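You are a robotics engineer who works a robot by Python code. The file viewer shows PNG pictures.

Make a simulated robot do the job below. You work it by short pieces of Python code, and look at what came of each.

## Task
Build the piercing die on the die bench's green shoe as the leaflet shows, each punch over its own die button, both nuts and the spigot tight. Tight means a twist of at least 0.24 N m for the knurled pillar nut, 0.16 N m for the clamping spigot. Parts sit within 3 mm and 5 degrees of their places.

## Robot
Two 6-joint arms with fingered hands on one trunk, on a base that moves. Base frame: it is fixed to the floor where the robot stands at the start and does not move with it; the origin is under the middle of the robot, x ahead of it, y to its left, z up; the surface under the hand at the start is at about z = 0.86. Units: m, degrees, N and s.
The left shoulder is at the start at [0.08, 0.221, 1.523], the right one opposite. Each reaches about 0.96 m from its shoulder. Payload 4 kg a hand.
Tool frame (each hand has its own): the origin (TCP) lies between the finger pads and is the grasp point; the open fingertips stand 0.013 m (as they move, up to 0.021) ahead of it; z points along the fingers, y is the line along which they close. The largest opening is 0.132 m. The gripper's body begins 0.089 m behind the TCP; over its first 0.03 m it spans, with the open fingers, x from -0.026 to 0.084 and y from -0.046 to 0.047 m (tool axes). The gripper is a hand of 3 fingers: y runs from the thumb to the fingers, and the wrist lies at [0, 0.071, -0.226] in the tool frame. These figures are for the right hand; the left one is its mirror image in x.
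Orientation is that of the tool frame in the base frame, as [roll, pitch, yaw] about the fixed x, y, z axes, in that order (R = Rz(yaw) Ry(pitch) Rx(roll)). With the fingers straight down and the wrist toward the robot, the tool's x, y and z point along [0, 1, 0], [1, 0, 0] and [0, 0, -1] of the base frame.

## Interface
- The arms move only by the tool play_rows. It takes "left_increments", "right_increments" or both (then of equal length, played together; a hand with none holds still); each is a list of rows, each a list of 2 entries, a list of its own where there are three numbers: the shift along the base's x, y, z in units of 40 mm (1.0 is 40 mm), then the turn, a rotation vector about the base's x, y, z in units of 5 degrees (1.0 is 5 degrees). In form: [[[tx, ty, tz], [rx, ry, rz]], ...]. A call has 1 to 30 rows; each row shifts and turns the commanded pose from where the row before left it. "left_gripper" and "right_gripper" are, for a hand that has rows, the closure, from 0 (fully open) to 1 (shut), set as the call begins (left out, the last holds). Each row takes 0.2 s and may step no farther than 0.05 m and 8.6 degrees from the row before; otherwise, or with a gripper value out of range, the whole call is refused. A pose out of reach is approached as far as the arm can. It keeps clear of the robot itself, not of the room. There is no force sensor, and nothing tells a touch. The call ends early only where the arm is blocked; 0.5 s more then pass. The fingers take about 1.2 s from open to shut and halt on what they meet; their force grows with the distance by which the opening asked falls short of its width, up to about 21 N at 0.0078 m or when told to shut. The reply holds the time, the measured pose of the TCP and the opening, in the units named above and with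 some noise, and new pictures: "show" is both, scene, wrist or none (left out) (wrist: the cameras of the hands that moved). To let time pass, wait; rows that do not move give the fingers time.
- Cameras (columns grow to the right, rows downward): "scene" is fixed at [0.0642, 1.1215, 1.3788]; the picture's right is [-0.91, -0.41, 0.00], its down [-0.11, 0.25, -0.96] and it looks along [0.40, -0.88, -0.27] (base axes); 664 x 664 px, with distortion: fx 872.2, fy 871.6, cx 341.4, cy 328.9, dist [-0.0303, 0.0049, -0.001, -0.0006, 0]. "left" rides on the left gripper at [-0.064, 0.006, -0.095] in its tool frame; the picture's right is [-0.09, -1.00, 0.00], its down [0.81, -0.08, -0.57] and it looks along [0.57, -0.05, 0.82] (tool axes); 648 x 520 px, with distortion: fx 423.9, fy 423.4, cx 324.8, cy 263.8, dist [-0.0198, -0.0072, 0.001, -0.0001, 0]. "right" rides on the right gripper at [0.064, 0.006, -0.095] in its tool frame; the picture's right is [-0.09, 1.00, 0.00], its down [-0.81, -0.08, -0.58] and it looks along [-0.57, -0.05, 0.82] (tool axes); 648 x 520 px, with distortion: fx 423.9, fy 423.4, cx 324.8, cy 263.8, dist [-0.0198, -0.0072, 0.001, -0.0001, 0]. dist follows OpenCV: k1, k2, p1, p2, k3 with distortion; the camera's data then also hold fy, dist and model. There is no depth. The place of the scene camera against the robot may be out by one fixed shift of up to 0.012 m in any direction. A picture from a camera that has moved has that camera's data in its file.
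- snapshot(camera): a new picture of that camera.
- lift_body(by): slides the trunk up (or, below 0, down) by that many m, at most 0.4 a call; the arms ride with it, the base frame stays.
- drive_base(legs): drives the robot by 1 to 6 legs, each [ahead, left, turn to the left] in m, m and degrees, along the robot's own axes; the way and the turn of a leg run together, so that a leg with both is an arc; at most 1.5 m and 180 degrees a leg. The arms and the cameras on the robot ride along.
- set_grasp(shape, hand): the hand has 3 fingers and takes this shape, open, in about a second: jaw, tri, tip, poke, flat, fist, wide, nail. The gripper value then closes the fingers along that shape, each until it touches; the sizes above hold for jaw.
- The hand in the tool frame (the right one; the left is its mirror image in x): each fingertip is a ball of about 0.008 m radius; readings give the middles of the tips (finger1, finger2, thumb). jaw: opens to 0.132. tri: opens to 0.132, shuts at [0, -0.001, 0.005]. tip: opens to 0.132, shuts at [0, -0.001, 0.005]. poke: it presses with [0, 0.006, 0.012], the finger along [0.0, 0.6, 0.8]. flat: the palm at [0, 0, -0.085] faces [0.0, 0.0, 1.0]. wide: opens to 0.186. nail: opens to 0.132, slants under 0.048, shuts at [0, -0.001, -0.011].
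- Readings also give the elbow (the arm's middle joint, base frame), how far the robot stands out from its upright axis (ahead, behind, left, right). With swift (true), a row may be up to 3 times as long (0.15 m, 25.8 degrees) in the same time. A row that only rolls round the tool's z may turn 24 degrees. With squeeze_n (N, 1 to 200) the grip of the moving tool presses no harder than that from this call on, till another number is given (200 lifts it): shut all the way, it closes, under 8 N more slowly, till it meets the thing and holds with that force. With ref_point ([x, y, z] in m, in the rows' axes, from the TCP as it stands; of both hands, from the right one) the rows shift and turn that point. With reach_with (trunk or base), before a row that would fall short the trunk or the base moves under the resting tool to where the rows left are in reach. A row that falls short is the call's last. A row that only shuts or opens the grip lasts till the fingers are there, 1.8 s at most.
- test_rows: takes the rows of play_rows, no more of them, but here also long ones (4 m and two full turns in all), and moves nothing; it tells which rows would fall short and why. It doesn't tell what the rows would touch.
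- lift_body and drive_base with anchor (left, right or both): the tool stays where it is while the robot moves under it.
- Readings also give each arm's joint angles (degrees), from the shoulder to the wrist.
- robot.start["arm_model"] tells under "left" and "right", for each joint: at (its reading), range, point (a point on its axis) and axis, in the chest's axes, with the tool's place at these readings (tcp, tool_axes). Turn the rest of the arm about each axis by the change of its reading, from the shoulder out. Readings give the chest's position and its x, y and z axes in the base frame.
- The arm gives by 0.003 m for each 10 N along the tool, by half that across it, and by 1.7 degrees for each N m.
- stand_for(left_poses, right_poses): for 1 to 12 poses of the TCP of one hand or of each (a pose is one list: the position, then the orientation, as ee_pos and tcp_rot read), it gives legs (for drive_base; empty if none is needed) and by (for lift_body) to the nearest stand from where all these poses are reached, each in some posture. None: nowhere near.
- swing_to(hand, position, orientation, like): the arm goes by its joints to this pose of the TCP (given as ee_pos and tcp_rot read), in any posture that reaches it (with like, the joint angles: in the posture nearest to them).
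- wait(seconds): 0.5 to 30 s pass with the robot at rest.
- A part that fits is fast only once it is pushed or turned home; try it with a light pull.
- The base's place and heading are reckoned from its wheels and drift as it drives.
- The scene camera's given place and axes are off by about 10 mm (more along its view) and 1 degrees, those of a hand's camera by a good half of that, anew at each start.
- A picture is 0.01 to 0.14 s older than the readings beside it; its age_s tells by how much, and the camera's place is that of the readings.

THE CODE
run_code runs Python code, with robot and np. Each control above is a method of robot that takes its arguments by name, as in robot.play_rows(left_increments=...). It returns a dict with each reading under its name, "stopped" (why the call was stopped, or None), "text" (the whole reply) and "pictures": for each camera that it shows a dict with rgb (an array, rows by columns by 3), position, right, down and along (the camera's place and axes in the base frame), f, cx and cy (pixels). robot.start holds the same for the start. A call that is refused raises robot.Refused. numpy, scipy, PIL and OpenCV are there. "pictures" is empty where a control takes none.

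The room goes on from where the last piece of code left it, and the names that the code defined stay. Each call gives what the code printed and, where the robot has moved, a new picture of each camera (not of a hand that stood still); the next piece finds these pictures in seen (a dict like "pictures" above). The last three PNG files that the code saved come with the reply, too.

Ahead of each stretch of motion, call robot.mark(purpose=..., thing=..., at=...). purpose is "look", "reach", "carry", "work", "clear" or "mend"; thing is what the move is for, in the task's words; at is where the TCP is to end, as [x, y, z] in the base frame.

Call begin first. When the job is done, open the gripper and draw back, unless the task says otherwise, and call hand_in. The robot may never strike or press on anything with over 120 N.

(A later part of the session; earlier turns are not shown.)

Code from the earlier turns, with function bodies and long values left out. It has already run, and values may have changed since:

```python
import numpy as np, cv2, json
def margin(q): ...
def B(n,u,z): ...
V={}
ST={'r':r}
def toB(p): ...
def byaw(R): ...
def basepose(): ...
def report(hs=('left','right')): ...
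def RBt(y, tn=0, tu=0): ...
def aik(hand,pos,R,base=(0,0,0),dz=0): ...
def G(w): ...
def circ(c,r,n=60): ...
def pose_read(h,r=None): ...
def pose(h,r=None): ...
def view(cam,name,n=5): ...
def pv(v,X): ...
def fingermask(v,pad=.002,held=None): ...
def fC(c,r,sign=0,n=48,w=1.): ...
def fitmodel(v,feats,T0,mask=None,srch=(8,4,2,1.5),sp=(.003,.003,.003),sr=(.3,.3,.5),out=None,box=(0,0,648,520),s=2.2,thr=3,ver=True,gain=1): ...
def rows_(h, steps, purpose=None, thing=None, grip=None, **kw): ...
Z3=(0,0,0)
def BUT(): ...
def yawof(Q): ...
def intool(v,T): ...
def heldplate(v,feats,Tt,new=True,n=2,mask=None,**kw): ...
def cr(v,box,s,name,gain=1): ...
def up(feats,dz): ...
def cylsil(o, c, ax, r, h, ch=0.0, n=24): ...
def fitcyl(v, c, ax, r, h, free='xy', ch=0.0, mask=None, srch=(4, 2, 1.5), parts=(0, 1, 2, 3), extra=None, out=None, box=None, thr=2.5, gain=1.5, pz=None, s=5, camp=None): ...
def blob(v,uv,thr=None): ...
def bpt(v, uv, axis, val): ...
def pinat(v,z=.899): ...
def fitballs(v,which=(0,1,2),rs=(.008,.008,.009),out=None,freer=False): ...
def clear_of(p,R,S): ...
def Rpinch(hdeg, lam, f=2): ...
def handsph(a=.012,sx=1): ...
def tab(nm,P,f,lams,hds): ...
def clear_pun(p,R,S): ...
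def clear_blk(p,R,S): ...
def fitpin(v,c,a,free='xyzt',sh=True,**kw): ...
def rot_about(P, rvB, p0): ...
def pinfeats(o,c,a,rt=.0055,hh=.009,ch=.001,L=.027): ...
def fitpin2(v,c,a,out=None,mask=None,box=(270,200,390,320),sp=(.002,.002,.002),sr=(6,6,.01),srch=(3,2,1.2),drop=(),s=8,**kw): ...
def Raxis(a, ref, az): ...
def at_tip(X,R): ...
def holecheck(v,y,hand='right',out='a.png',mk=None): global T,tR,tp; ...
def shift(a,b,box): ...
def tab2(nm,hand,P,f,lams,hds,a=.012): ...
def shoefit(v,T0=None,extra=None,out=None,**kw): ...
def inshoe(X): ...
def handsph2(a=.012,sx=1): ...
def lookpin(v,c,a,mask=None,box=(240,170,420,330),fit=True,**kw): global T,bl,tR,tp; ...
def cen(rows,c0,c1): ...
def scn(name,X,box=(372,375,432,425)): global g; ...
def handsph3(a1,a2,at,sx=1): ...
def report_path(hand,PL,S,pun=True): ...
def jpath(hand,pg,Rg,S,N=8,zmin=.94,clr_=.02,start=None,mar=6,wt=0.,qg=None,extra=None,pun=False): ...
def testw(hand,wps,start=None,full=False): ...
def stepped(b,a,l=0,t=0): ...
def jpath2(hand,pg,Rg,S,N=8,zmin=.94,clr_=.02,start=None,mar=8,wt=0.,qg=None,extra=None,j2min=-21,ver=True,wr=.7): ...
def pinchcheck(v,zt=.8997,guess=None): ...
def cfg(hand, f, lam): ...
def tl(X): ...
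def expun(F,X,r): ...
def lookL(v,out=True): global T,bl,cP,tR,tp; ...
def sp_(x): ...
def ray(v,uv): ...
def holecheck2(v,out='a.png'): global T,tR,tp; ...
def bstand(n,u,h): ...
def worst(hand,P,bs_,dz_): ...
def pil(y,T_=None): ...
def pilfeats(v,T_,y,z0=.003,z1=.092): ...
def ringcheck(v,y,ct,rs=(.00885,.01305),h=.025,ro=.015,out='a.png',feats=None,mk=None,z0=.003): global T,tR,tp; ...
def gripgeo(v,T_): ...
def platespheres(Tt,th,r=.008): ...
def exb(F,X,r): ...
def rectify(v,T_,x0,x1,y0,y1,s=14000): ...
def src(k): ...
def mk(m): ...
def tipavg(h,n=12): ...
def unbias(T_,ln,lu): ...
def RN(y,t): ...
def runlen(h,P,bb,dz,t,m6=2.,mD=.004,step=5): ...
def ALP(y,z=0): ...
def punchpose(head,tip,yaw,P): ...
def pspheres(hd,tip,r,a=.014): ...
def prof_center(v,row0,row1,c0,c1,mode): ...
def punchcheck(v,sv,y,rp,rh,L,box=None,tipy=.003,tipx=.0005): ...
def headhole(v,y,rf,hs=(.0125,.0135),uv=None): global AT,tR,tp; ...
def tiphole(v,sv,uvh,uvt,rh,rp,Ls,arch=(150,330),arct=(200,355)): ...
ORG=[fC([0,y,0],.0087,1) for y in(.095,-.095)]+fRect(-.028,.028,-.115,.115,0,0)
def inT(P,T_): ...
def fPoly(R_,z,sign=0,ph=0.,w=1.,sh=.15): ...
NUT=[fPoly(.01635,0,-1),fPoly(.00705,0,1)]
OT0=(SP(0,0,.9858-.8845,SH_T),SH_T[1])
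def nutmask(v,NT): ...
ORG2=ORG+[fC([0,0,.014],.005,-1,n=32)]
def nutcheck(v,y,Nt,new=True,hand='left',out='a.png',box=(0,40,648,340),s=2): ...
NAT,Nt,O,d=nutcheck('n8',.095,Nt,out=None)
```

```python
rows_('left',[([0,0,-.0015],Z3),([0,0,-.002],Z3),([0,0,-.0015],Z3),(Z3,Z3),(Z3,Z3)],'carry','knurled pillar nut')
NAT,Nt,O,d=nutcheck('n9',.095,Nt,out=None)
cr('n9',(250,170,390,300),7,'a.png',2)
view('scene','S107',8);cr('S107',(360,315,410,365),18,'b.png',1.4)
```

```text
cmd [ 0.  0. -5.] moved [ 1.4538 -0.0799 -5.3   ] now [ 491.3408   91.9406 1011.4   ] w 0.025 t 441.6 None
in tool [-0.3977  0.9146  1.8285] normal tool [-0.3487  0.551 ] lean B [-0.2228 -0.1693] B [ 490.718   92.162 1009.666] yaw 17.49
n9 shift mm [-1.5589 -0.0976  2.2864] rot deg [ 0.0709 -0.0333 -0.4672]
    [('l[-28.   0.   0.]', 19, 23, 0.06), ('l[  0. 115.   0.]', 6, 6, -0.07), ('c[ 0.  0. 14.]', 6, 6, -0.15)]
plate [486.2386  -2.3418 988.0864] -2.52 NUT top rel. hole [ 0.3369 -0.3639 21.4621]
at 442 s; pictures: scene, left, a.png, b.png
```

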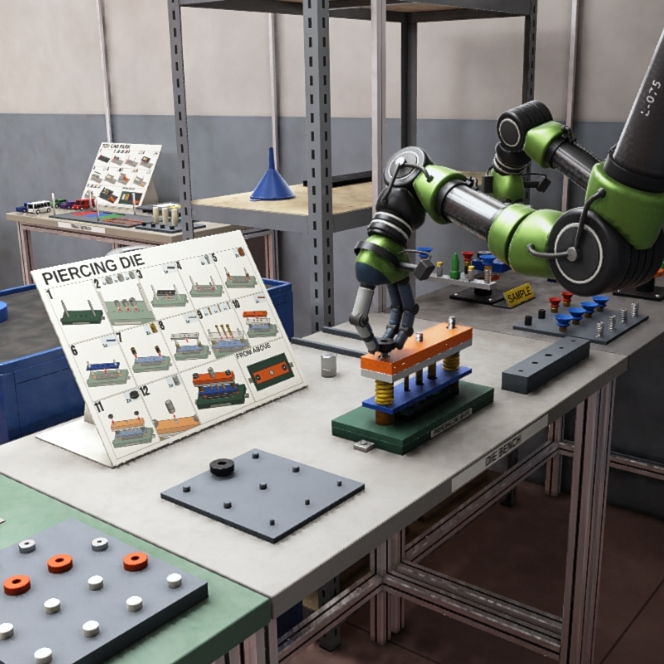

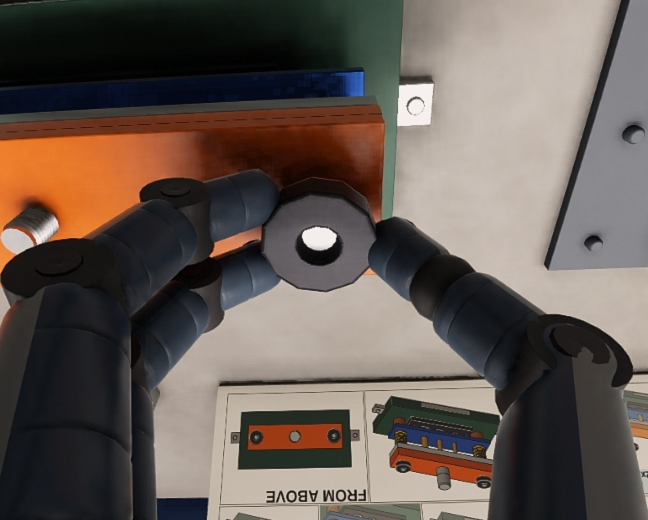

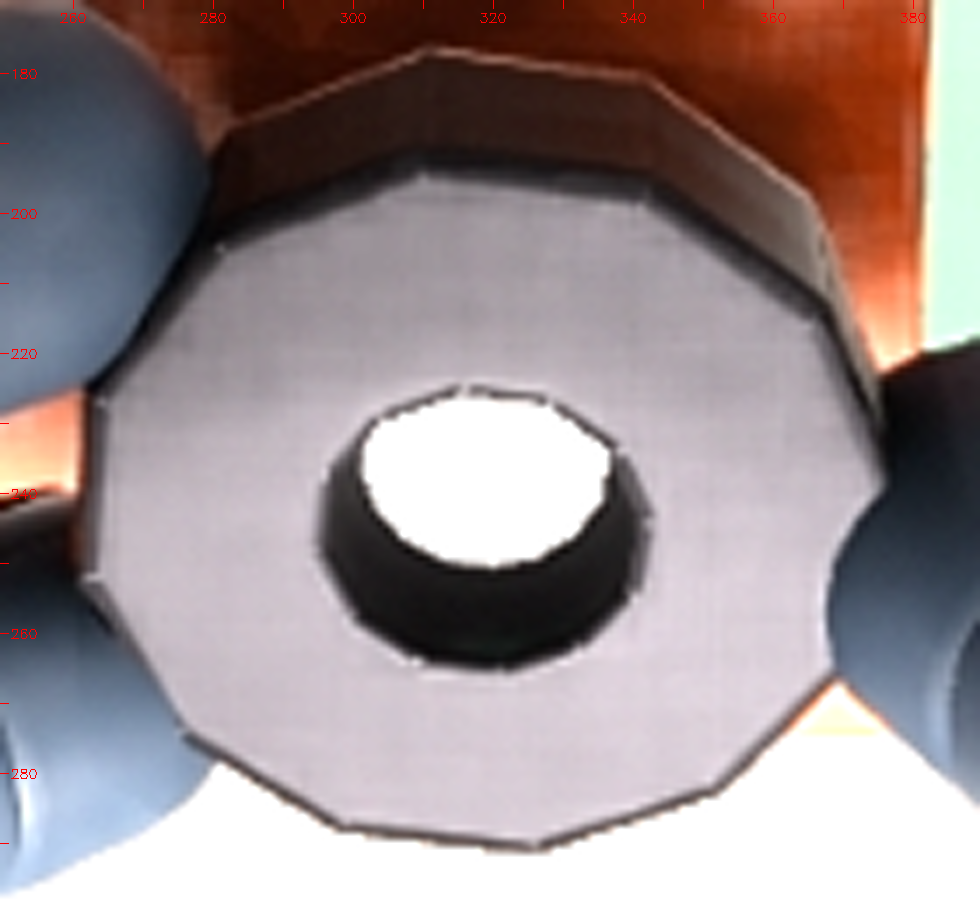

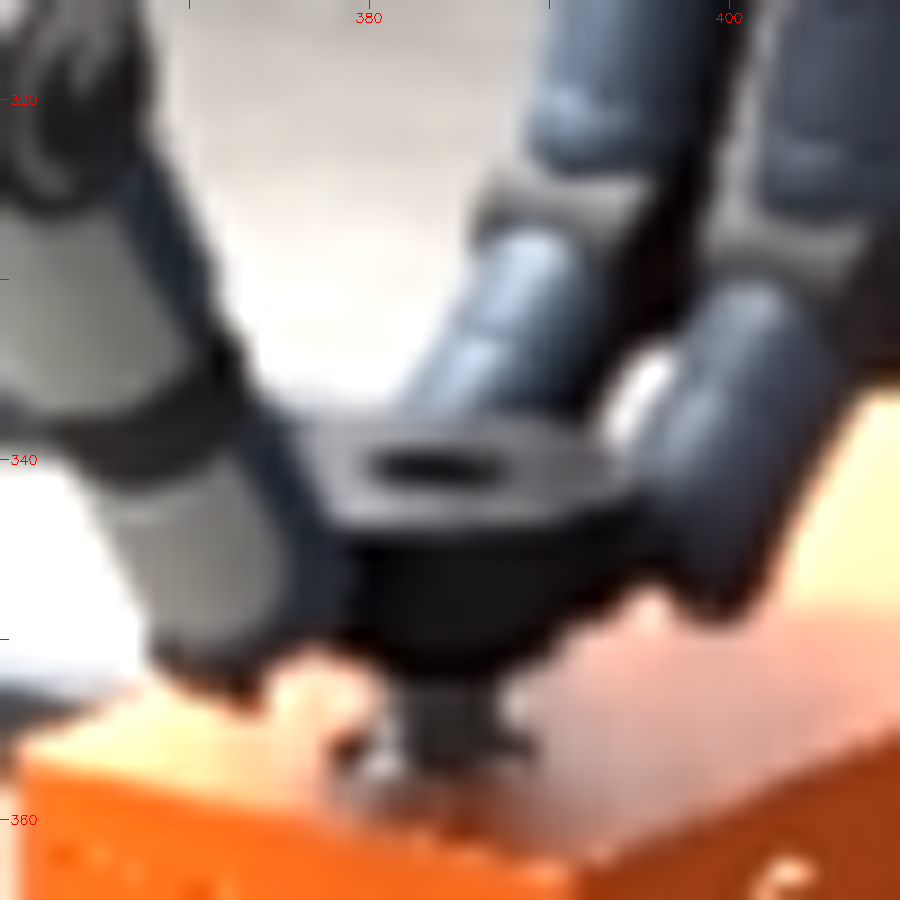

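```python
def pdepth(v,NT,z0,ver=True):
    ft=[fC([0,0,0],.00495,-1,n=48)];m=fingermask(v)
    if z0<0:
        # only what is seen through the bore
        uv=pv(v,NT[0]+circ([0,0,0],.0062,24)@NT[1].T);m2=np.ones_like(m);cv2.fillConvexPoly(m2,np.round(uv).astype(np.int32),0);m|=m2
    P=fitmodel(v,ft,(NT[0]+NT[1][:,2]*z0,NT[1]),m,srch=(5,3,2,1.5),sp=(.0002,.0002,.004),sr=(.01,.01,.01),ver=False)
    d=NT[1].T@(P[0]-NT[0]);
    if ver: print('pillar top rel nut top',d*1000)
    return d[2]
for v,z in (('n8',-.008),('n9',-.004)):
    NT_,_=heldplate(v,NUT,Nt,new=False,ver=False,srch=(3,2,1.5));pdepth(v,NT_,z)
rows_('left',[([0,0,-.0015],Z3),([0,0,-.002],Z3),([0,0,-.0015],Z3),(Z3,Z3),(Z3,Z3)],'carry','knurled pillar nut')
NAT,Nt,O,d=nutcheck('n10',.095,Nt,out=None);pdepth('n10',NAT,.0)
cr('n10',(250,170,390,300),7,'a.png',1.2)
view('scene','S108',8);cr('S108',(360,315,410,365),18,'b.png',1.4)
```

```text
in tool [-0.252   0.8928  2.0622] normal tool [-0.5903  0.5352] lean B [-0.5573 -0.072 ] B [ 491.1852   90.7146 1013.8469] yaw 17.70
pillar top rel nut top [-0.076  -0.143  -9.3863]
in tool [-0.408   0.9155  1.8108] normal tool [-0.3247  0.5597] lean B [-0.2007 -0.1821] B [ 490.7078   92.163  1009.6836] yaw 17.47
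pillar top rel nut top [-0.0581 -0.0117 -5.1881]
cmd [ 0.  0. -5.] moved [ 0.3458  0.2836 -3.1   ] now [ 491.6866   92.2243 1008.3   ] w 0.0255 t 442.8 None
in tool [-0.5277  0.5851  0.9323] normal tool [0.172  0.1076] lean B [0.259  0.2064] B [ 490.7824   91.6045 1007.9841] yaw 17.38
n10 shift mm [-1.0461 -0.6688  2.1833] rot deg [ 0.0182  0.0163 -0.2637]
    [('l[-28.   0.   0.]', 18, 23, -0.05), ('l[  0. 115.   0.]', 6, 6, -0.01), ('c[ 0.  0. 14.]', 3, 3, 0.06)]
plate [486.7307  -2.9309 987.9833] -2.31 NUT top rel. hole [ 0.2263 -0.3718 19.971 ]
pillar top rel nut top [-0.0608 -0.0275 -3.0616]
at 443 s; pictures: scene, a.png, b.png
```

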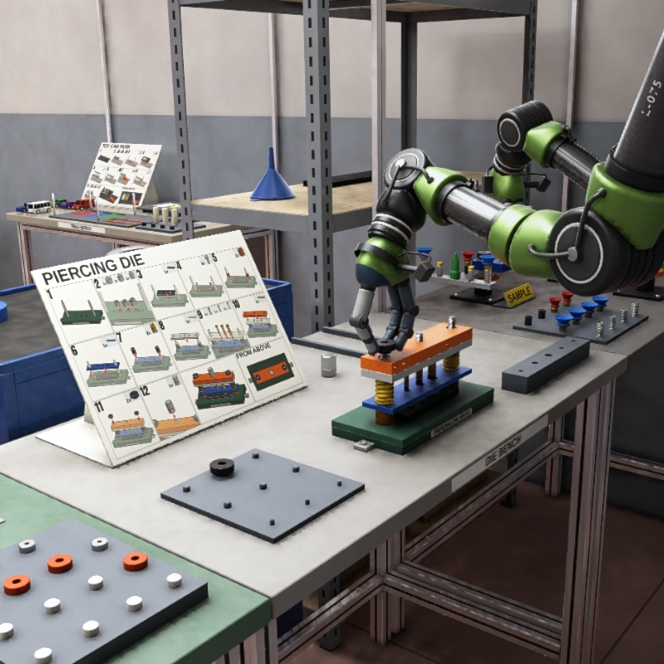

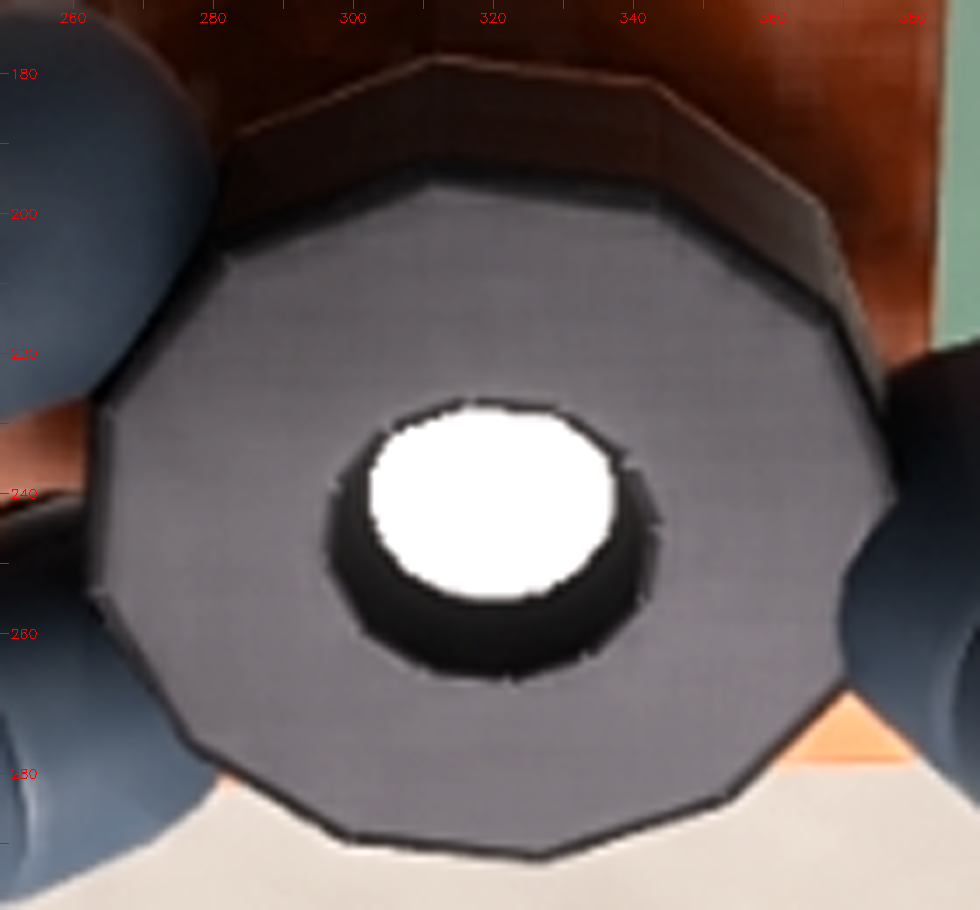

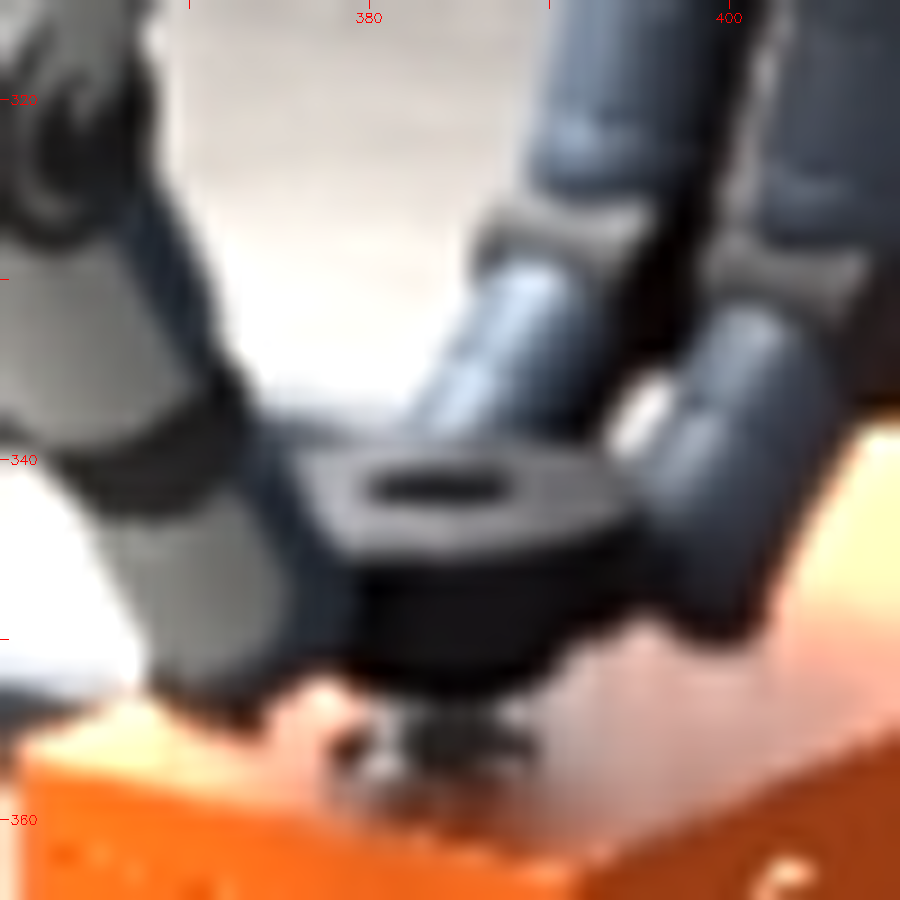

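```python
b,dz_=basepose();p0,R0_=pose('left')
for y in (272,270,268,266,264): print(y,aik('left',p0,RBt(y),b,dz_).round(1))
st=[([0,0,-.00003],[0,0,-8.2])]*10+[(Z3,Z3)]
rw=[[list(map(float,B(*d)/.04)),list(map(float,B(*a)/5))] for d,a in st]
t=robot.test_rows(left_increments=rw)['text'];print(t)
if 'every row is in reach' in t:
    rows_('left',st,'work','knurled pillar nut')
    report(['left'])
    NAT,Nt=heldplate('n11',NUT,Nt,hand='left',n=4,srch=(6,3,2,1.5),ver=False);pdepth('n11',NAT,-.0025)
    cr('n11',(250,170,390,300),7,'a.png',1.2)
    view('scene','S109',8);cr('S109',(360,315,410,365),18,'b.png',1.4)
```

```text
272 [ -24.9    2.9    0.   104.9  -10.3  -69.3 -164.7]
270 [ -24.5    2.8    0.   105.    -8.7  -68.9 -167. ]
268 [ -24.2    2.7    0.   105.1   -7.1  -68.6 -169.4]
266 [ -23.8    2.7    0.   105.1   -5.5  -68.4 -171.8]
264 [ -23.5    2.6    0.   105.2   -3.9  -68.2 -174.2]
every row is in reach
left fingertips at the last pose, as now bent (base frame): [[0.482, -0.002, 1.002], [0.478, -0.026, 1.002], [0.519, -0.024, 1.003]]
cmd [ 0.   0.  -0.3] moved [ 0.3056 -2.6994  0.    ] now [ 491.9922   89.5249 1008.3   ] w 0.0259 t 445.4 None
left B [0.4917 0.0897 1.008 ] byaw 268.39 z [-0.0087  0.0005 -1.    ] w 0.0259 [-24.1, 2.9, 0.0, 104.3, -7.4, -68.3, -168.9]
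t 445.4 stopped None base [-0.0115, -0.0526, -1.1] chest z 1.5434
in tool [-1.7328  0.9997 -0.4414] normal tool [-0.4216  0.8414] lean B [-0.3312  0.4163] B [ 490.784    91.4819 1008.4853] yaw -61.61
pillar top rel nut top [-0.0783 -0.169  -2.3728]
at 445 s; pictures: scene, left, a.png, b.png
```

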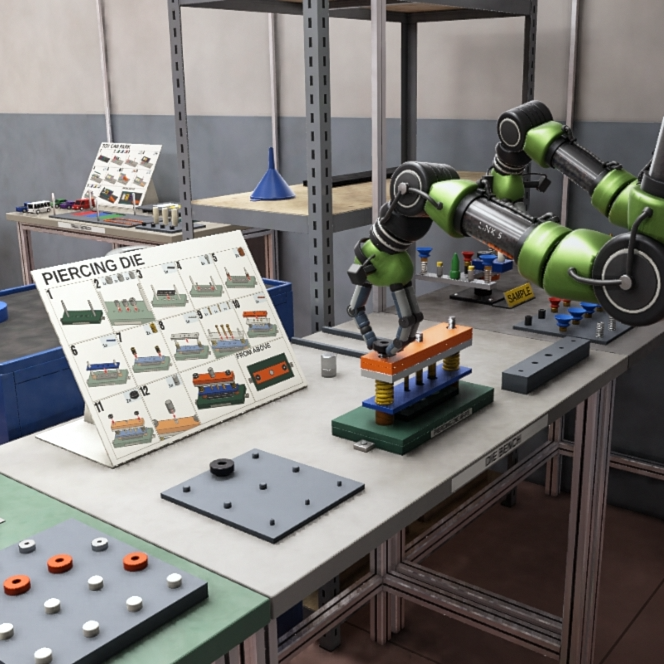

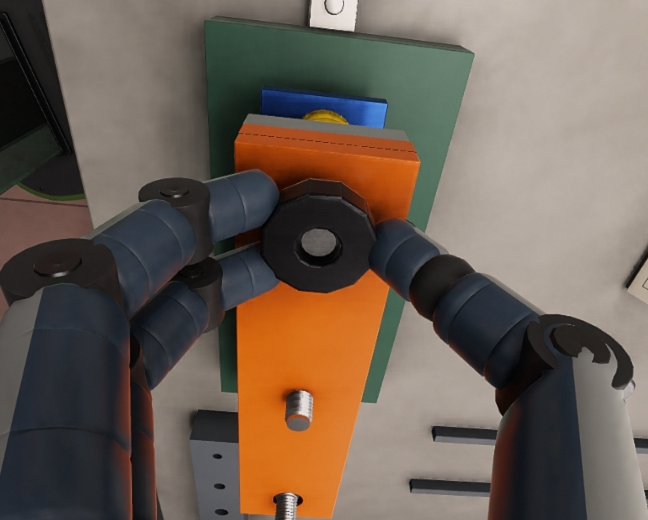

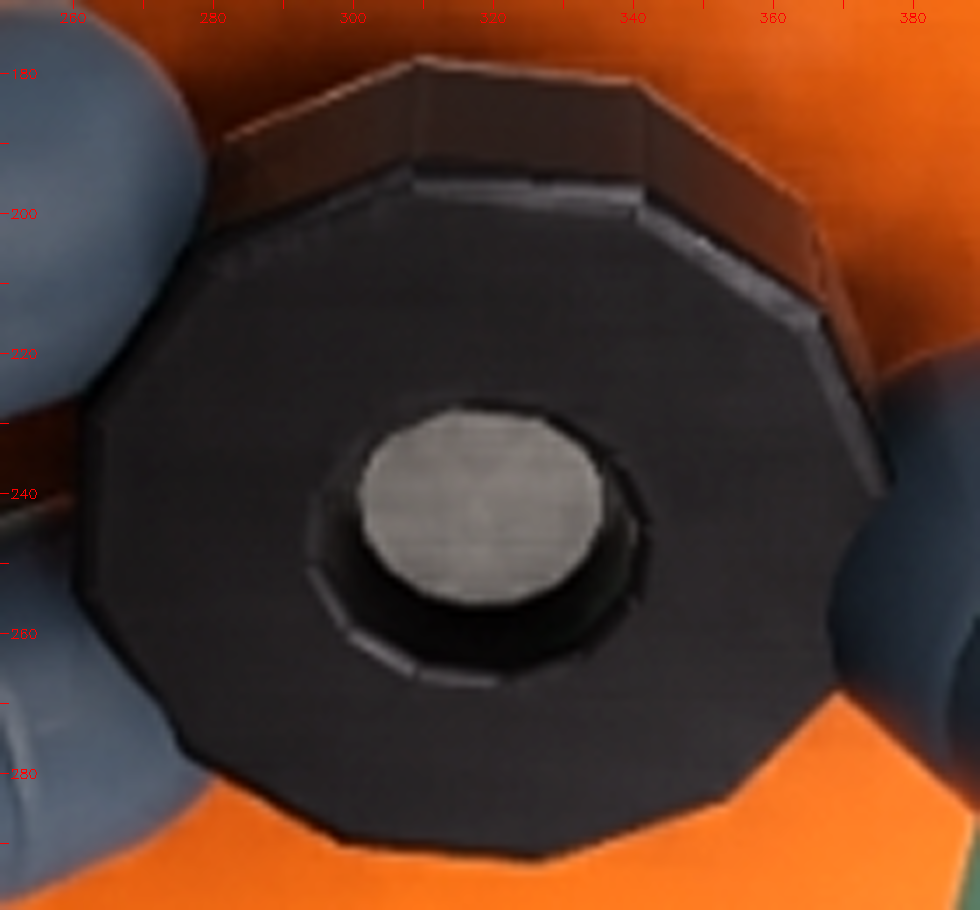

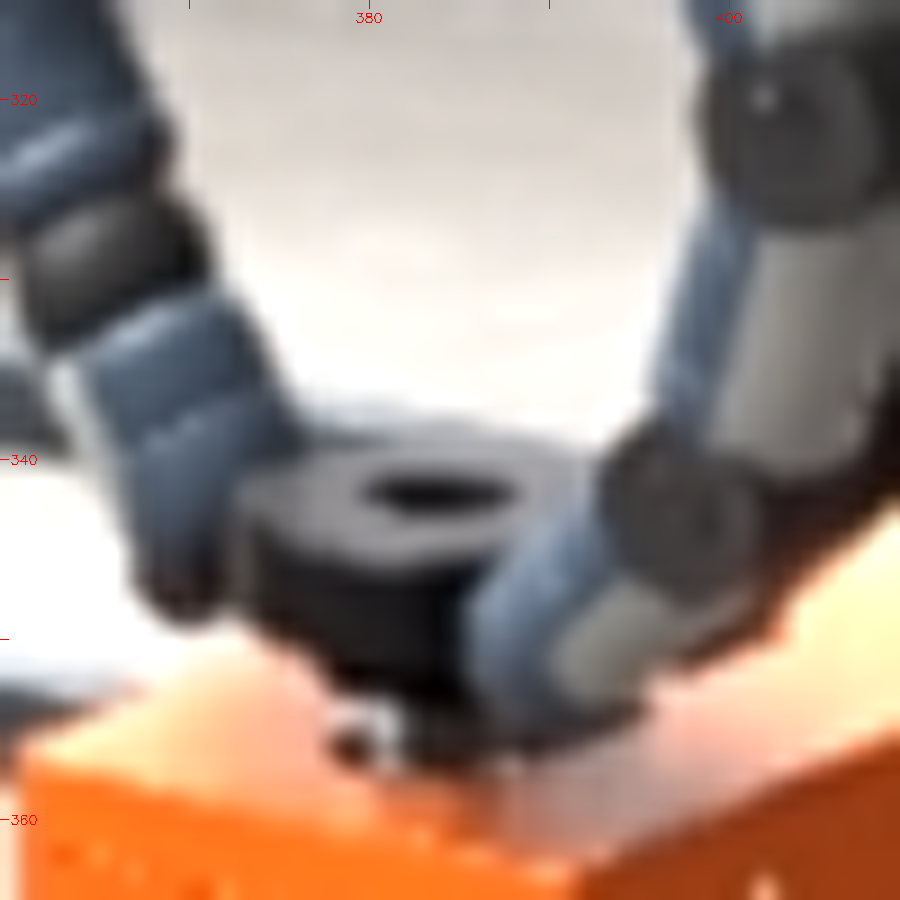

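```python
def roll(h,deg,n,dB=Z3,lead=1,tail=0,purpose=None,thing=None,g=None,quiet=True,**kw):
    z=[[0,0,0],[0,0,0]];tR=pose(h)[1]
    rw=[z]*lead+[[list(map(float,B(*dB)/n/.04)),[0.,0.,float(deg/n/5)]]]*n+[z]*tail
    if purpose: robot.mark(purpose=purpose,thing=thing,at=[float(x) for x in pose_read(h)[0]+B(*dB)])
    if g is not None: kw[h+'_gripper']=float(g)
    t0=ST['r']['time'];r=robot.play_rows(**{h+'_increments':rw},**kw);ST['r']=r;p,R=pose(h)
    print('%+d: yaw %.1f'%(deg,byaw(R)%360),(toB(p)*1000).round(1),'w',r[h+'_grip_width'],'j6,7',r[h+'_joint angles'][5:],'dt %.1f'%(r['time']-t0),r['stopped']);return r
rw=[[[0,0,0],[0,0,4.5]]]*4
print(robot.test_rows(left_increments=rw)['text'])
```

```text
every row is in reach
left fingertips at the last pose, as now bent (base frame): [[0.482, -0.036, 1.002], [0.506, -0.04, 1.002], [0.504, 0.001, 1.004]]
at 445 s; pictures: scene
```

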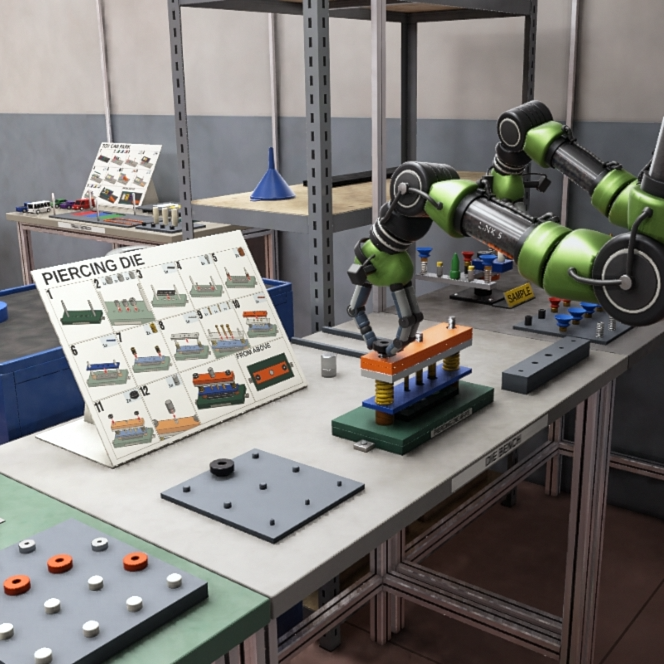

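```python
roll('left',90,5,lead=1,purpose='work',thing='knurled pillar nut',g=G(.040))
Ni=(NAT[0],NAT[1])
view('left','n12',4)
NAT=fitmodel('n12',NUT,(B(.4908,.0916,1.0078),NAT[1]),fingermask('n12'),srch=(8,4,2,1.5),sr=(.3,.3,4),sp=(.003,.003,.002),out='a.png',box=(200,130,460,340),s=4,gain=1.3)
Nt=intool('n12',NAT);print(toB(NAT[0])*1000,yawof(NAT[1]),Nt[0]*1000);pdepth('n12',NAT,-.0025)
view('scene','S110',8);cr('S110',(360,315,410,365),18,'b.png',1.4)
```

```text
+90: yaw 358.2 [ 492.1   93.  1006.8] w 0.0399 j6,7 [-111.2, -85.5] dt 2.8 None
n12 shift mm [-0.1974  0.988  -0.1299] rot deg [-0.1559  0.1404 -1.3342]
    [('p16', 67, 72, 0.08), ('p7', 72, 72, -0.21)]
[ 491.5761   92.2425 1007.6699] -62.94353937654873 [-0.4846  0.7405 -0.8846]
pillar top rel nut top [-0.0363 -0.0683 -2.7021]
at 448 s; pictures: scene, left, a.png, b.png
```

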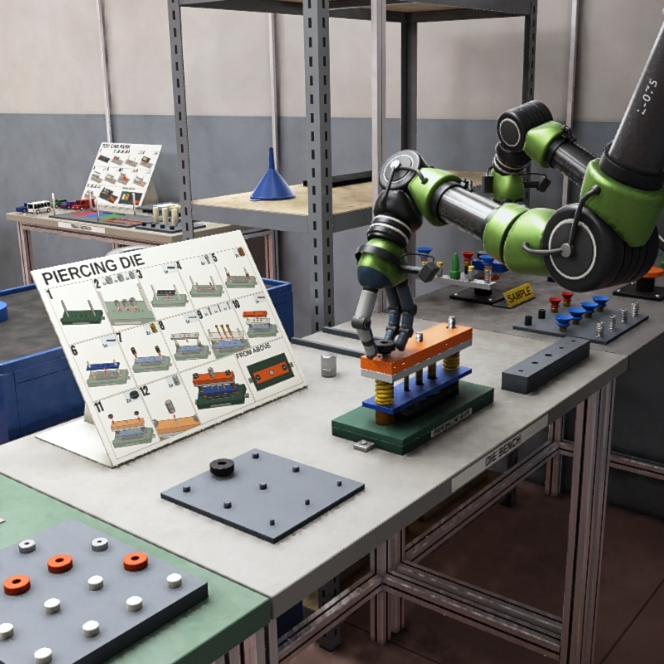

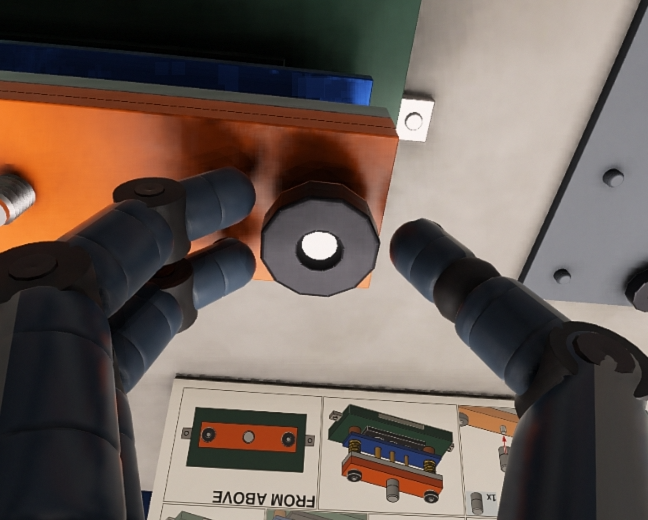

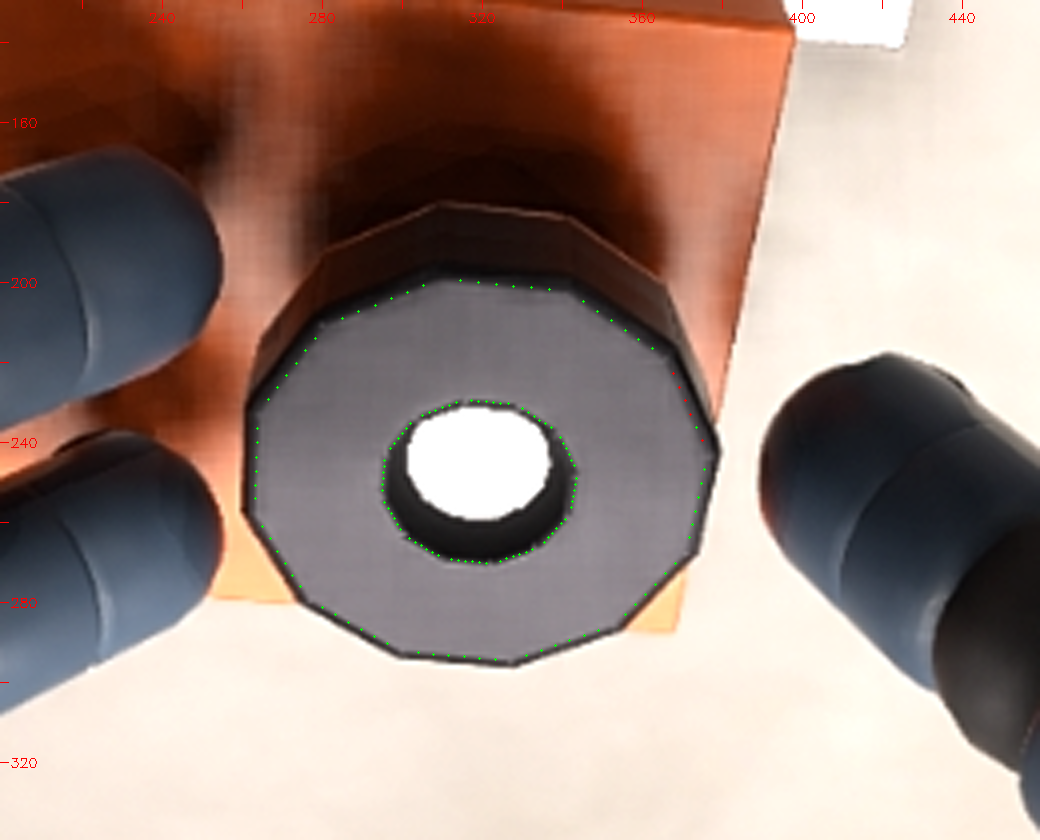

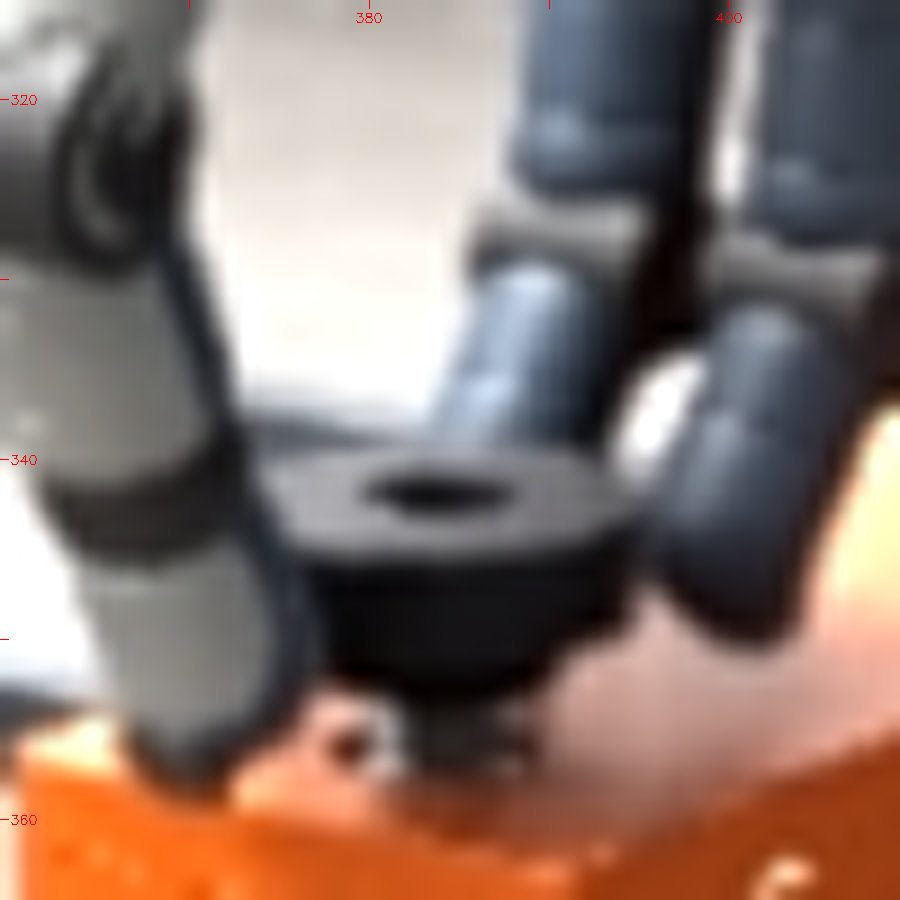

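```python
roll('left',-90,5,lead=1,purpose='work',thing='knurled pillar nut',g=1,squeeze_n=12)
cr0=V['n11']
NT_,Nt_=heldplate('n13',NUT,Nt,hand='left',n=4,srch=(4,2,1.5),ver=False);pdepth('n13',NT_,-.0022)
cr('n13',(250,170,390,300),7,'a.png',2)
view('scene','S111',16);cr('S111',(360,315,410,365),18,'b.png',1.6)
def holey(v,x=383.9,y=342):
    im=V[v]['rgb'].astype(float).mean(2);xs=slice(int(x-2),int(x+3));ys=np.arange(int(y-2),int(y+3)+1);pr=im[ys][:,xs].mean(1);w=np.clip(pr.max()*.85-pr,0,None);return (w*ys).sum()/w.sum()
print([holey(s) for s in('S108','S109','S110','S111')])
```

```text
-90: yaw 268.0 [ 490.2   90.2 1005.9] w 0.0259 j6,7 [-67.4, -169.3] dt 2.7 None
in tool [0.7439 0.3939 0.9357] normal tool [-1.3227 -0.8643] lean B [0.9601 1.0429] B [ 489.7657   89.5238 1004.9798] yaw -152.60
pillar top rel nut top [ 0.0701 -0.1157 -2.1927]
[np.float64(342.05165244035896), np.float64(342.07633481646275), np.float64(342.4272319946897), np.float64(342.30472320975105)]
at 451 s; pictures: scene, left, a.png, b.png
```

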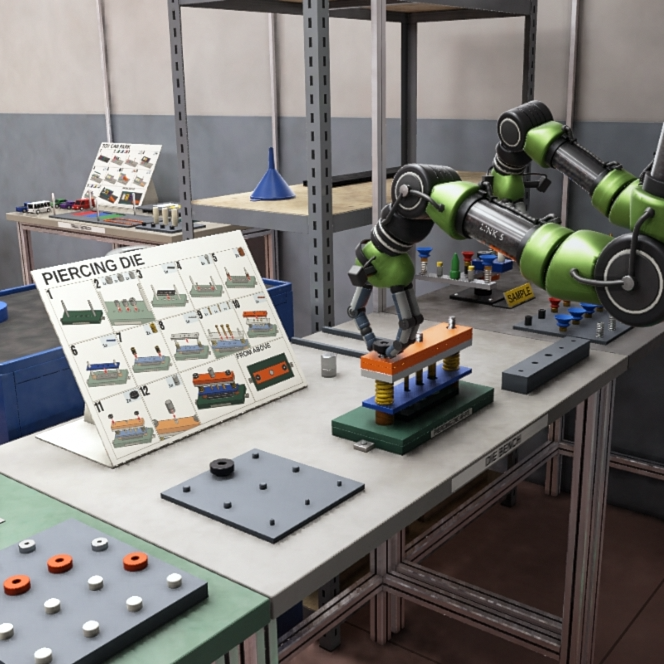

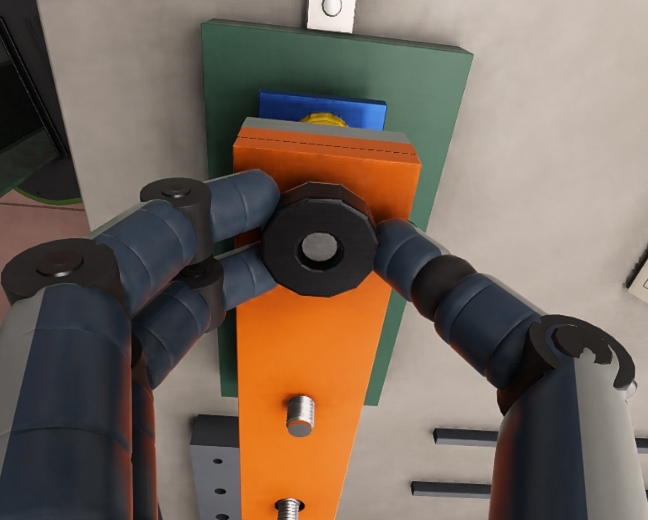

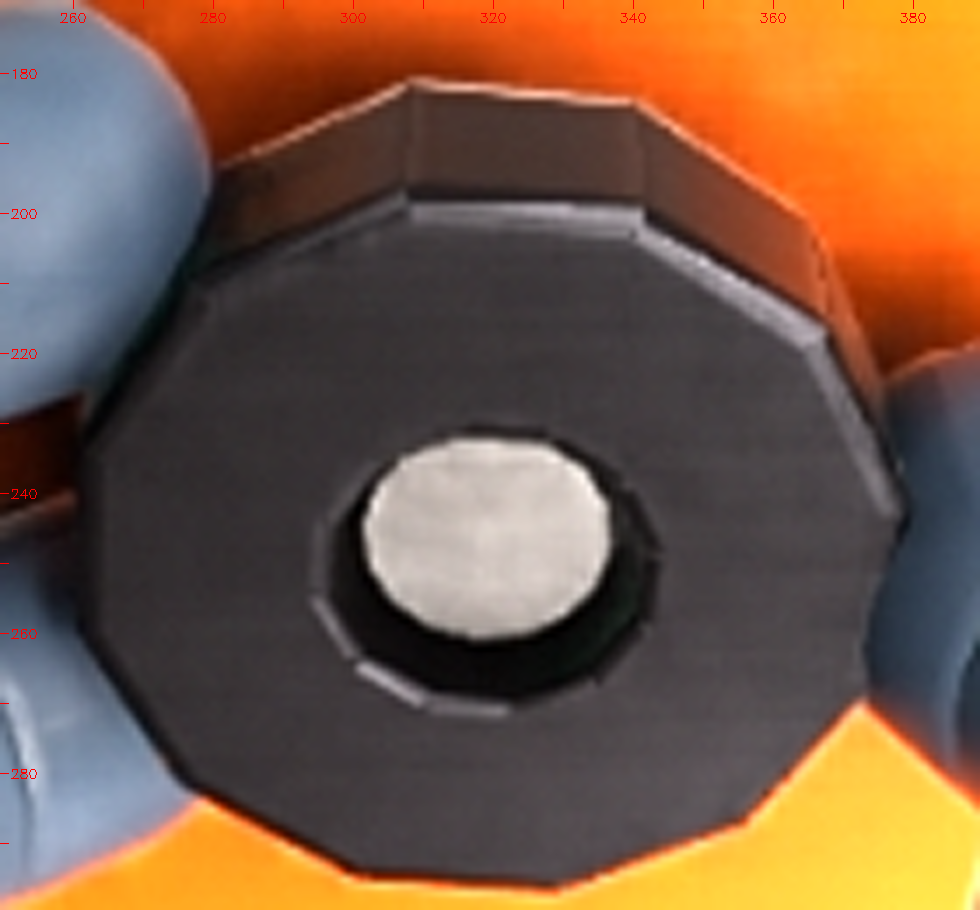

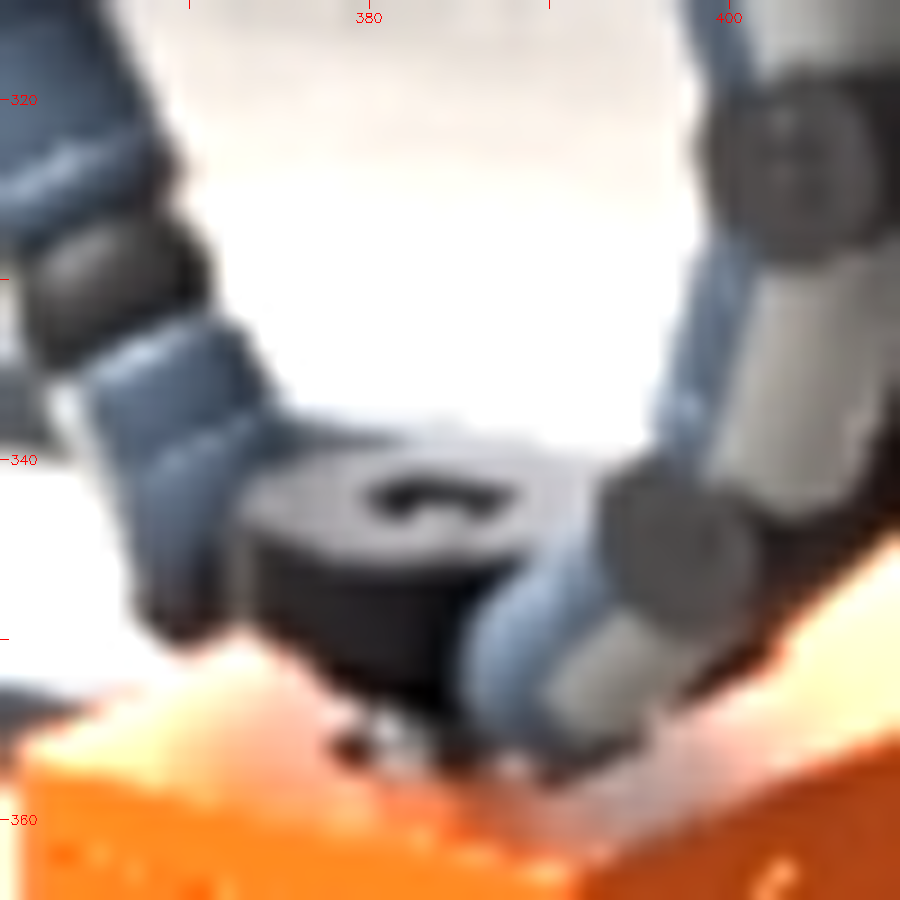

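```python
p0,R0_=pose('left');ax=p0+R0_@np.array([-.0003,.0008,0])
Rg=RBt(288);pg=ax+Rg@np.array([0,.075-.029,0]);pg[2]=p0[2]+.0008
b,dz_=basepose()
for a in range(0,360,45):
    q=aik('left',ax+Rg@np.array([0,.075,0])+B(.023*np.cos(np.radians(a)),.023*np.sin(np.radians(a)),0),Rg,b,dz_);print(a,q.round(),round(margin(q)))
dd=toB(pg-p0);dy=288-byaw(R0_)%360
fr=np.array([0.01,.07,.17,.25,.25,.17,.08]);st=[(dd*k,[0,0,dy*j]) for k,j in zip(fr,[.04,.1,.18,.22,.22,.16,.08])]
rows_('left',st,'work','knurled pillar nut',grip=0)
view('left','n14',4);view('scene','S112',8)
print(ST['r']['left_fingertips']);cr('n14',(324,100,648,400),3.5,'a.png',1.6);cr('S112',(350,290,470,380),9,'b.png',1.4)
```

```text
0 [ -33.   -2.    0.  110.  -25.  -77. -142.] 30
45 [ -31.   -4.    0.  112.  -24.  -76. -143.] 29
90 [ -31.   -6.    0.  115.  -24.  -76. -144.] 28
135 [ -33.   -8.    0.  116.  -25.  -77. -142.] 30
180 [ -36.   -8.    0.  116.  -26.  -78. -139.] 31
225 [ -38.   -6.    0.  114.  -27.  -79. -137.] 33
270 [ -38.   -4.    0.  112.  -27.  -79. -137.] 35
315 [ -36.   -2.    0.  110.  -26.  -78. -139.] 33
cmd [-44.5378 -13.8875   0.8   ] moved [-44.2941 -12.2169  -0.5   ] now [ 447.0422   78.3896 1006.1   ] w 0.1318 t 452.9 None
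[[-0.0119, 0.0731, 0.0052], [0.0122, 0.0741, 0.0044], [-0.0003, -0.0754, 0.0045]]
at 453 s; pictures: scene, left, a.png, b.png
```

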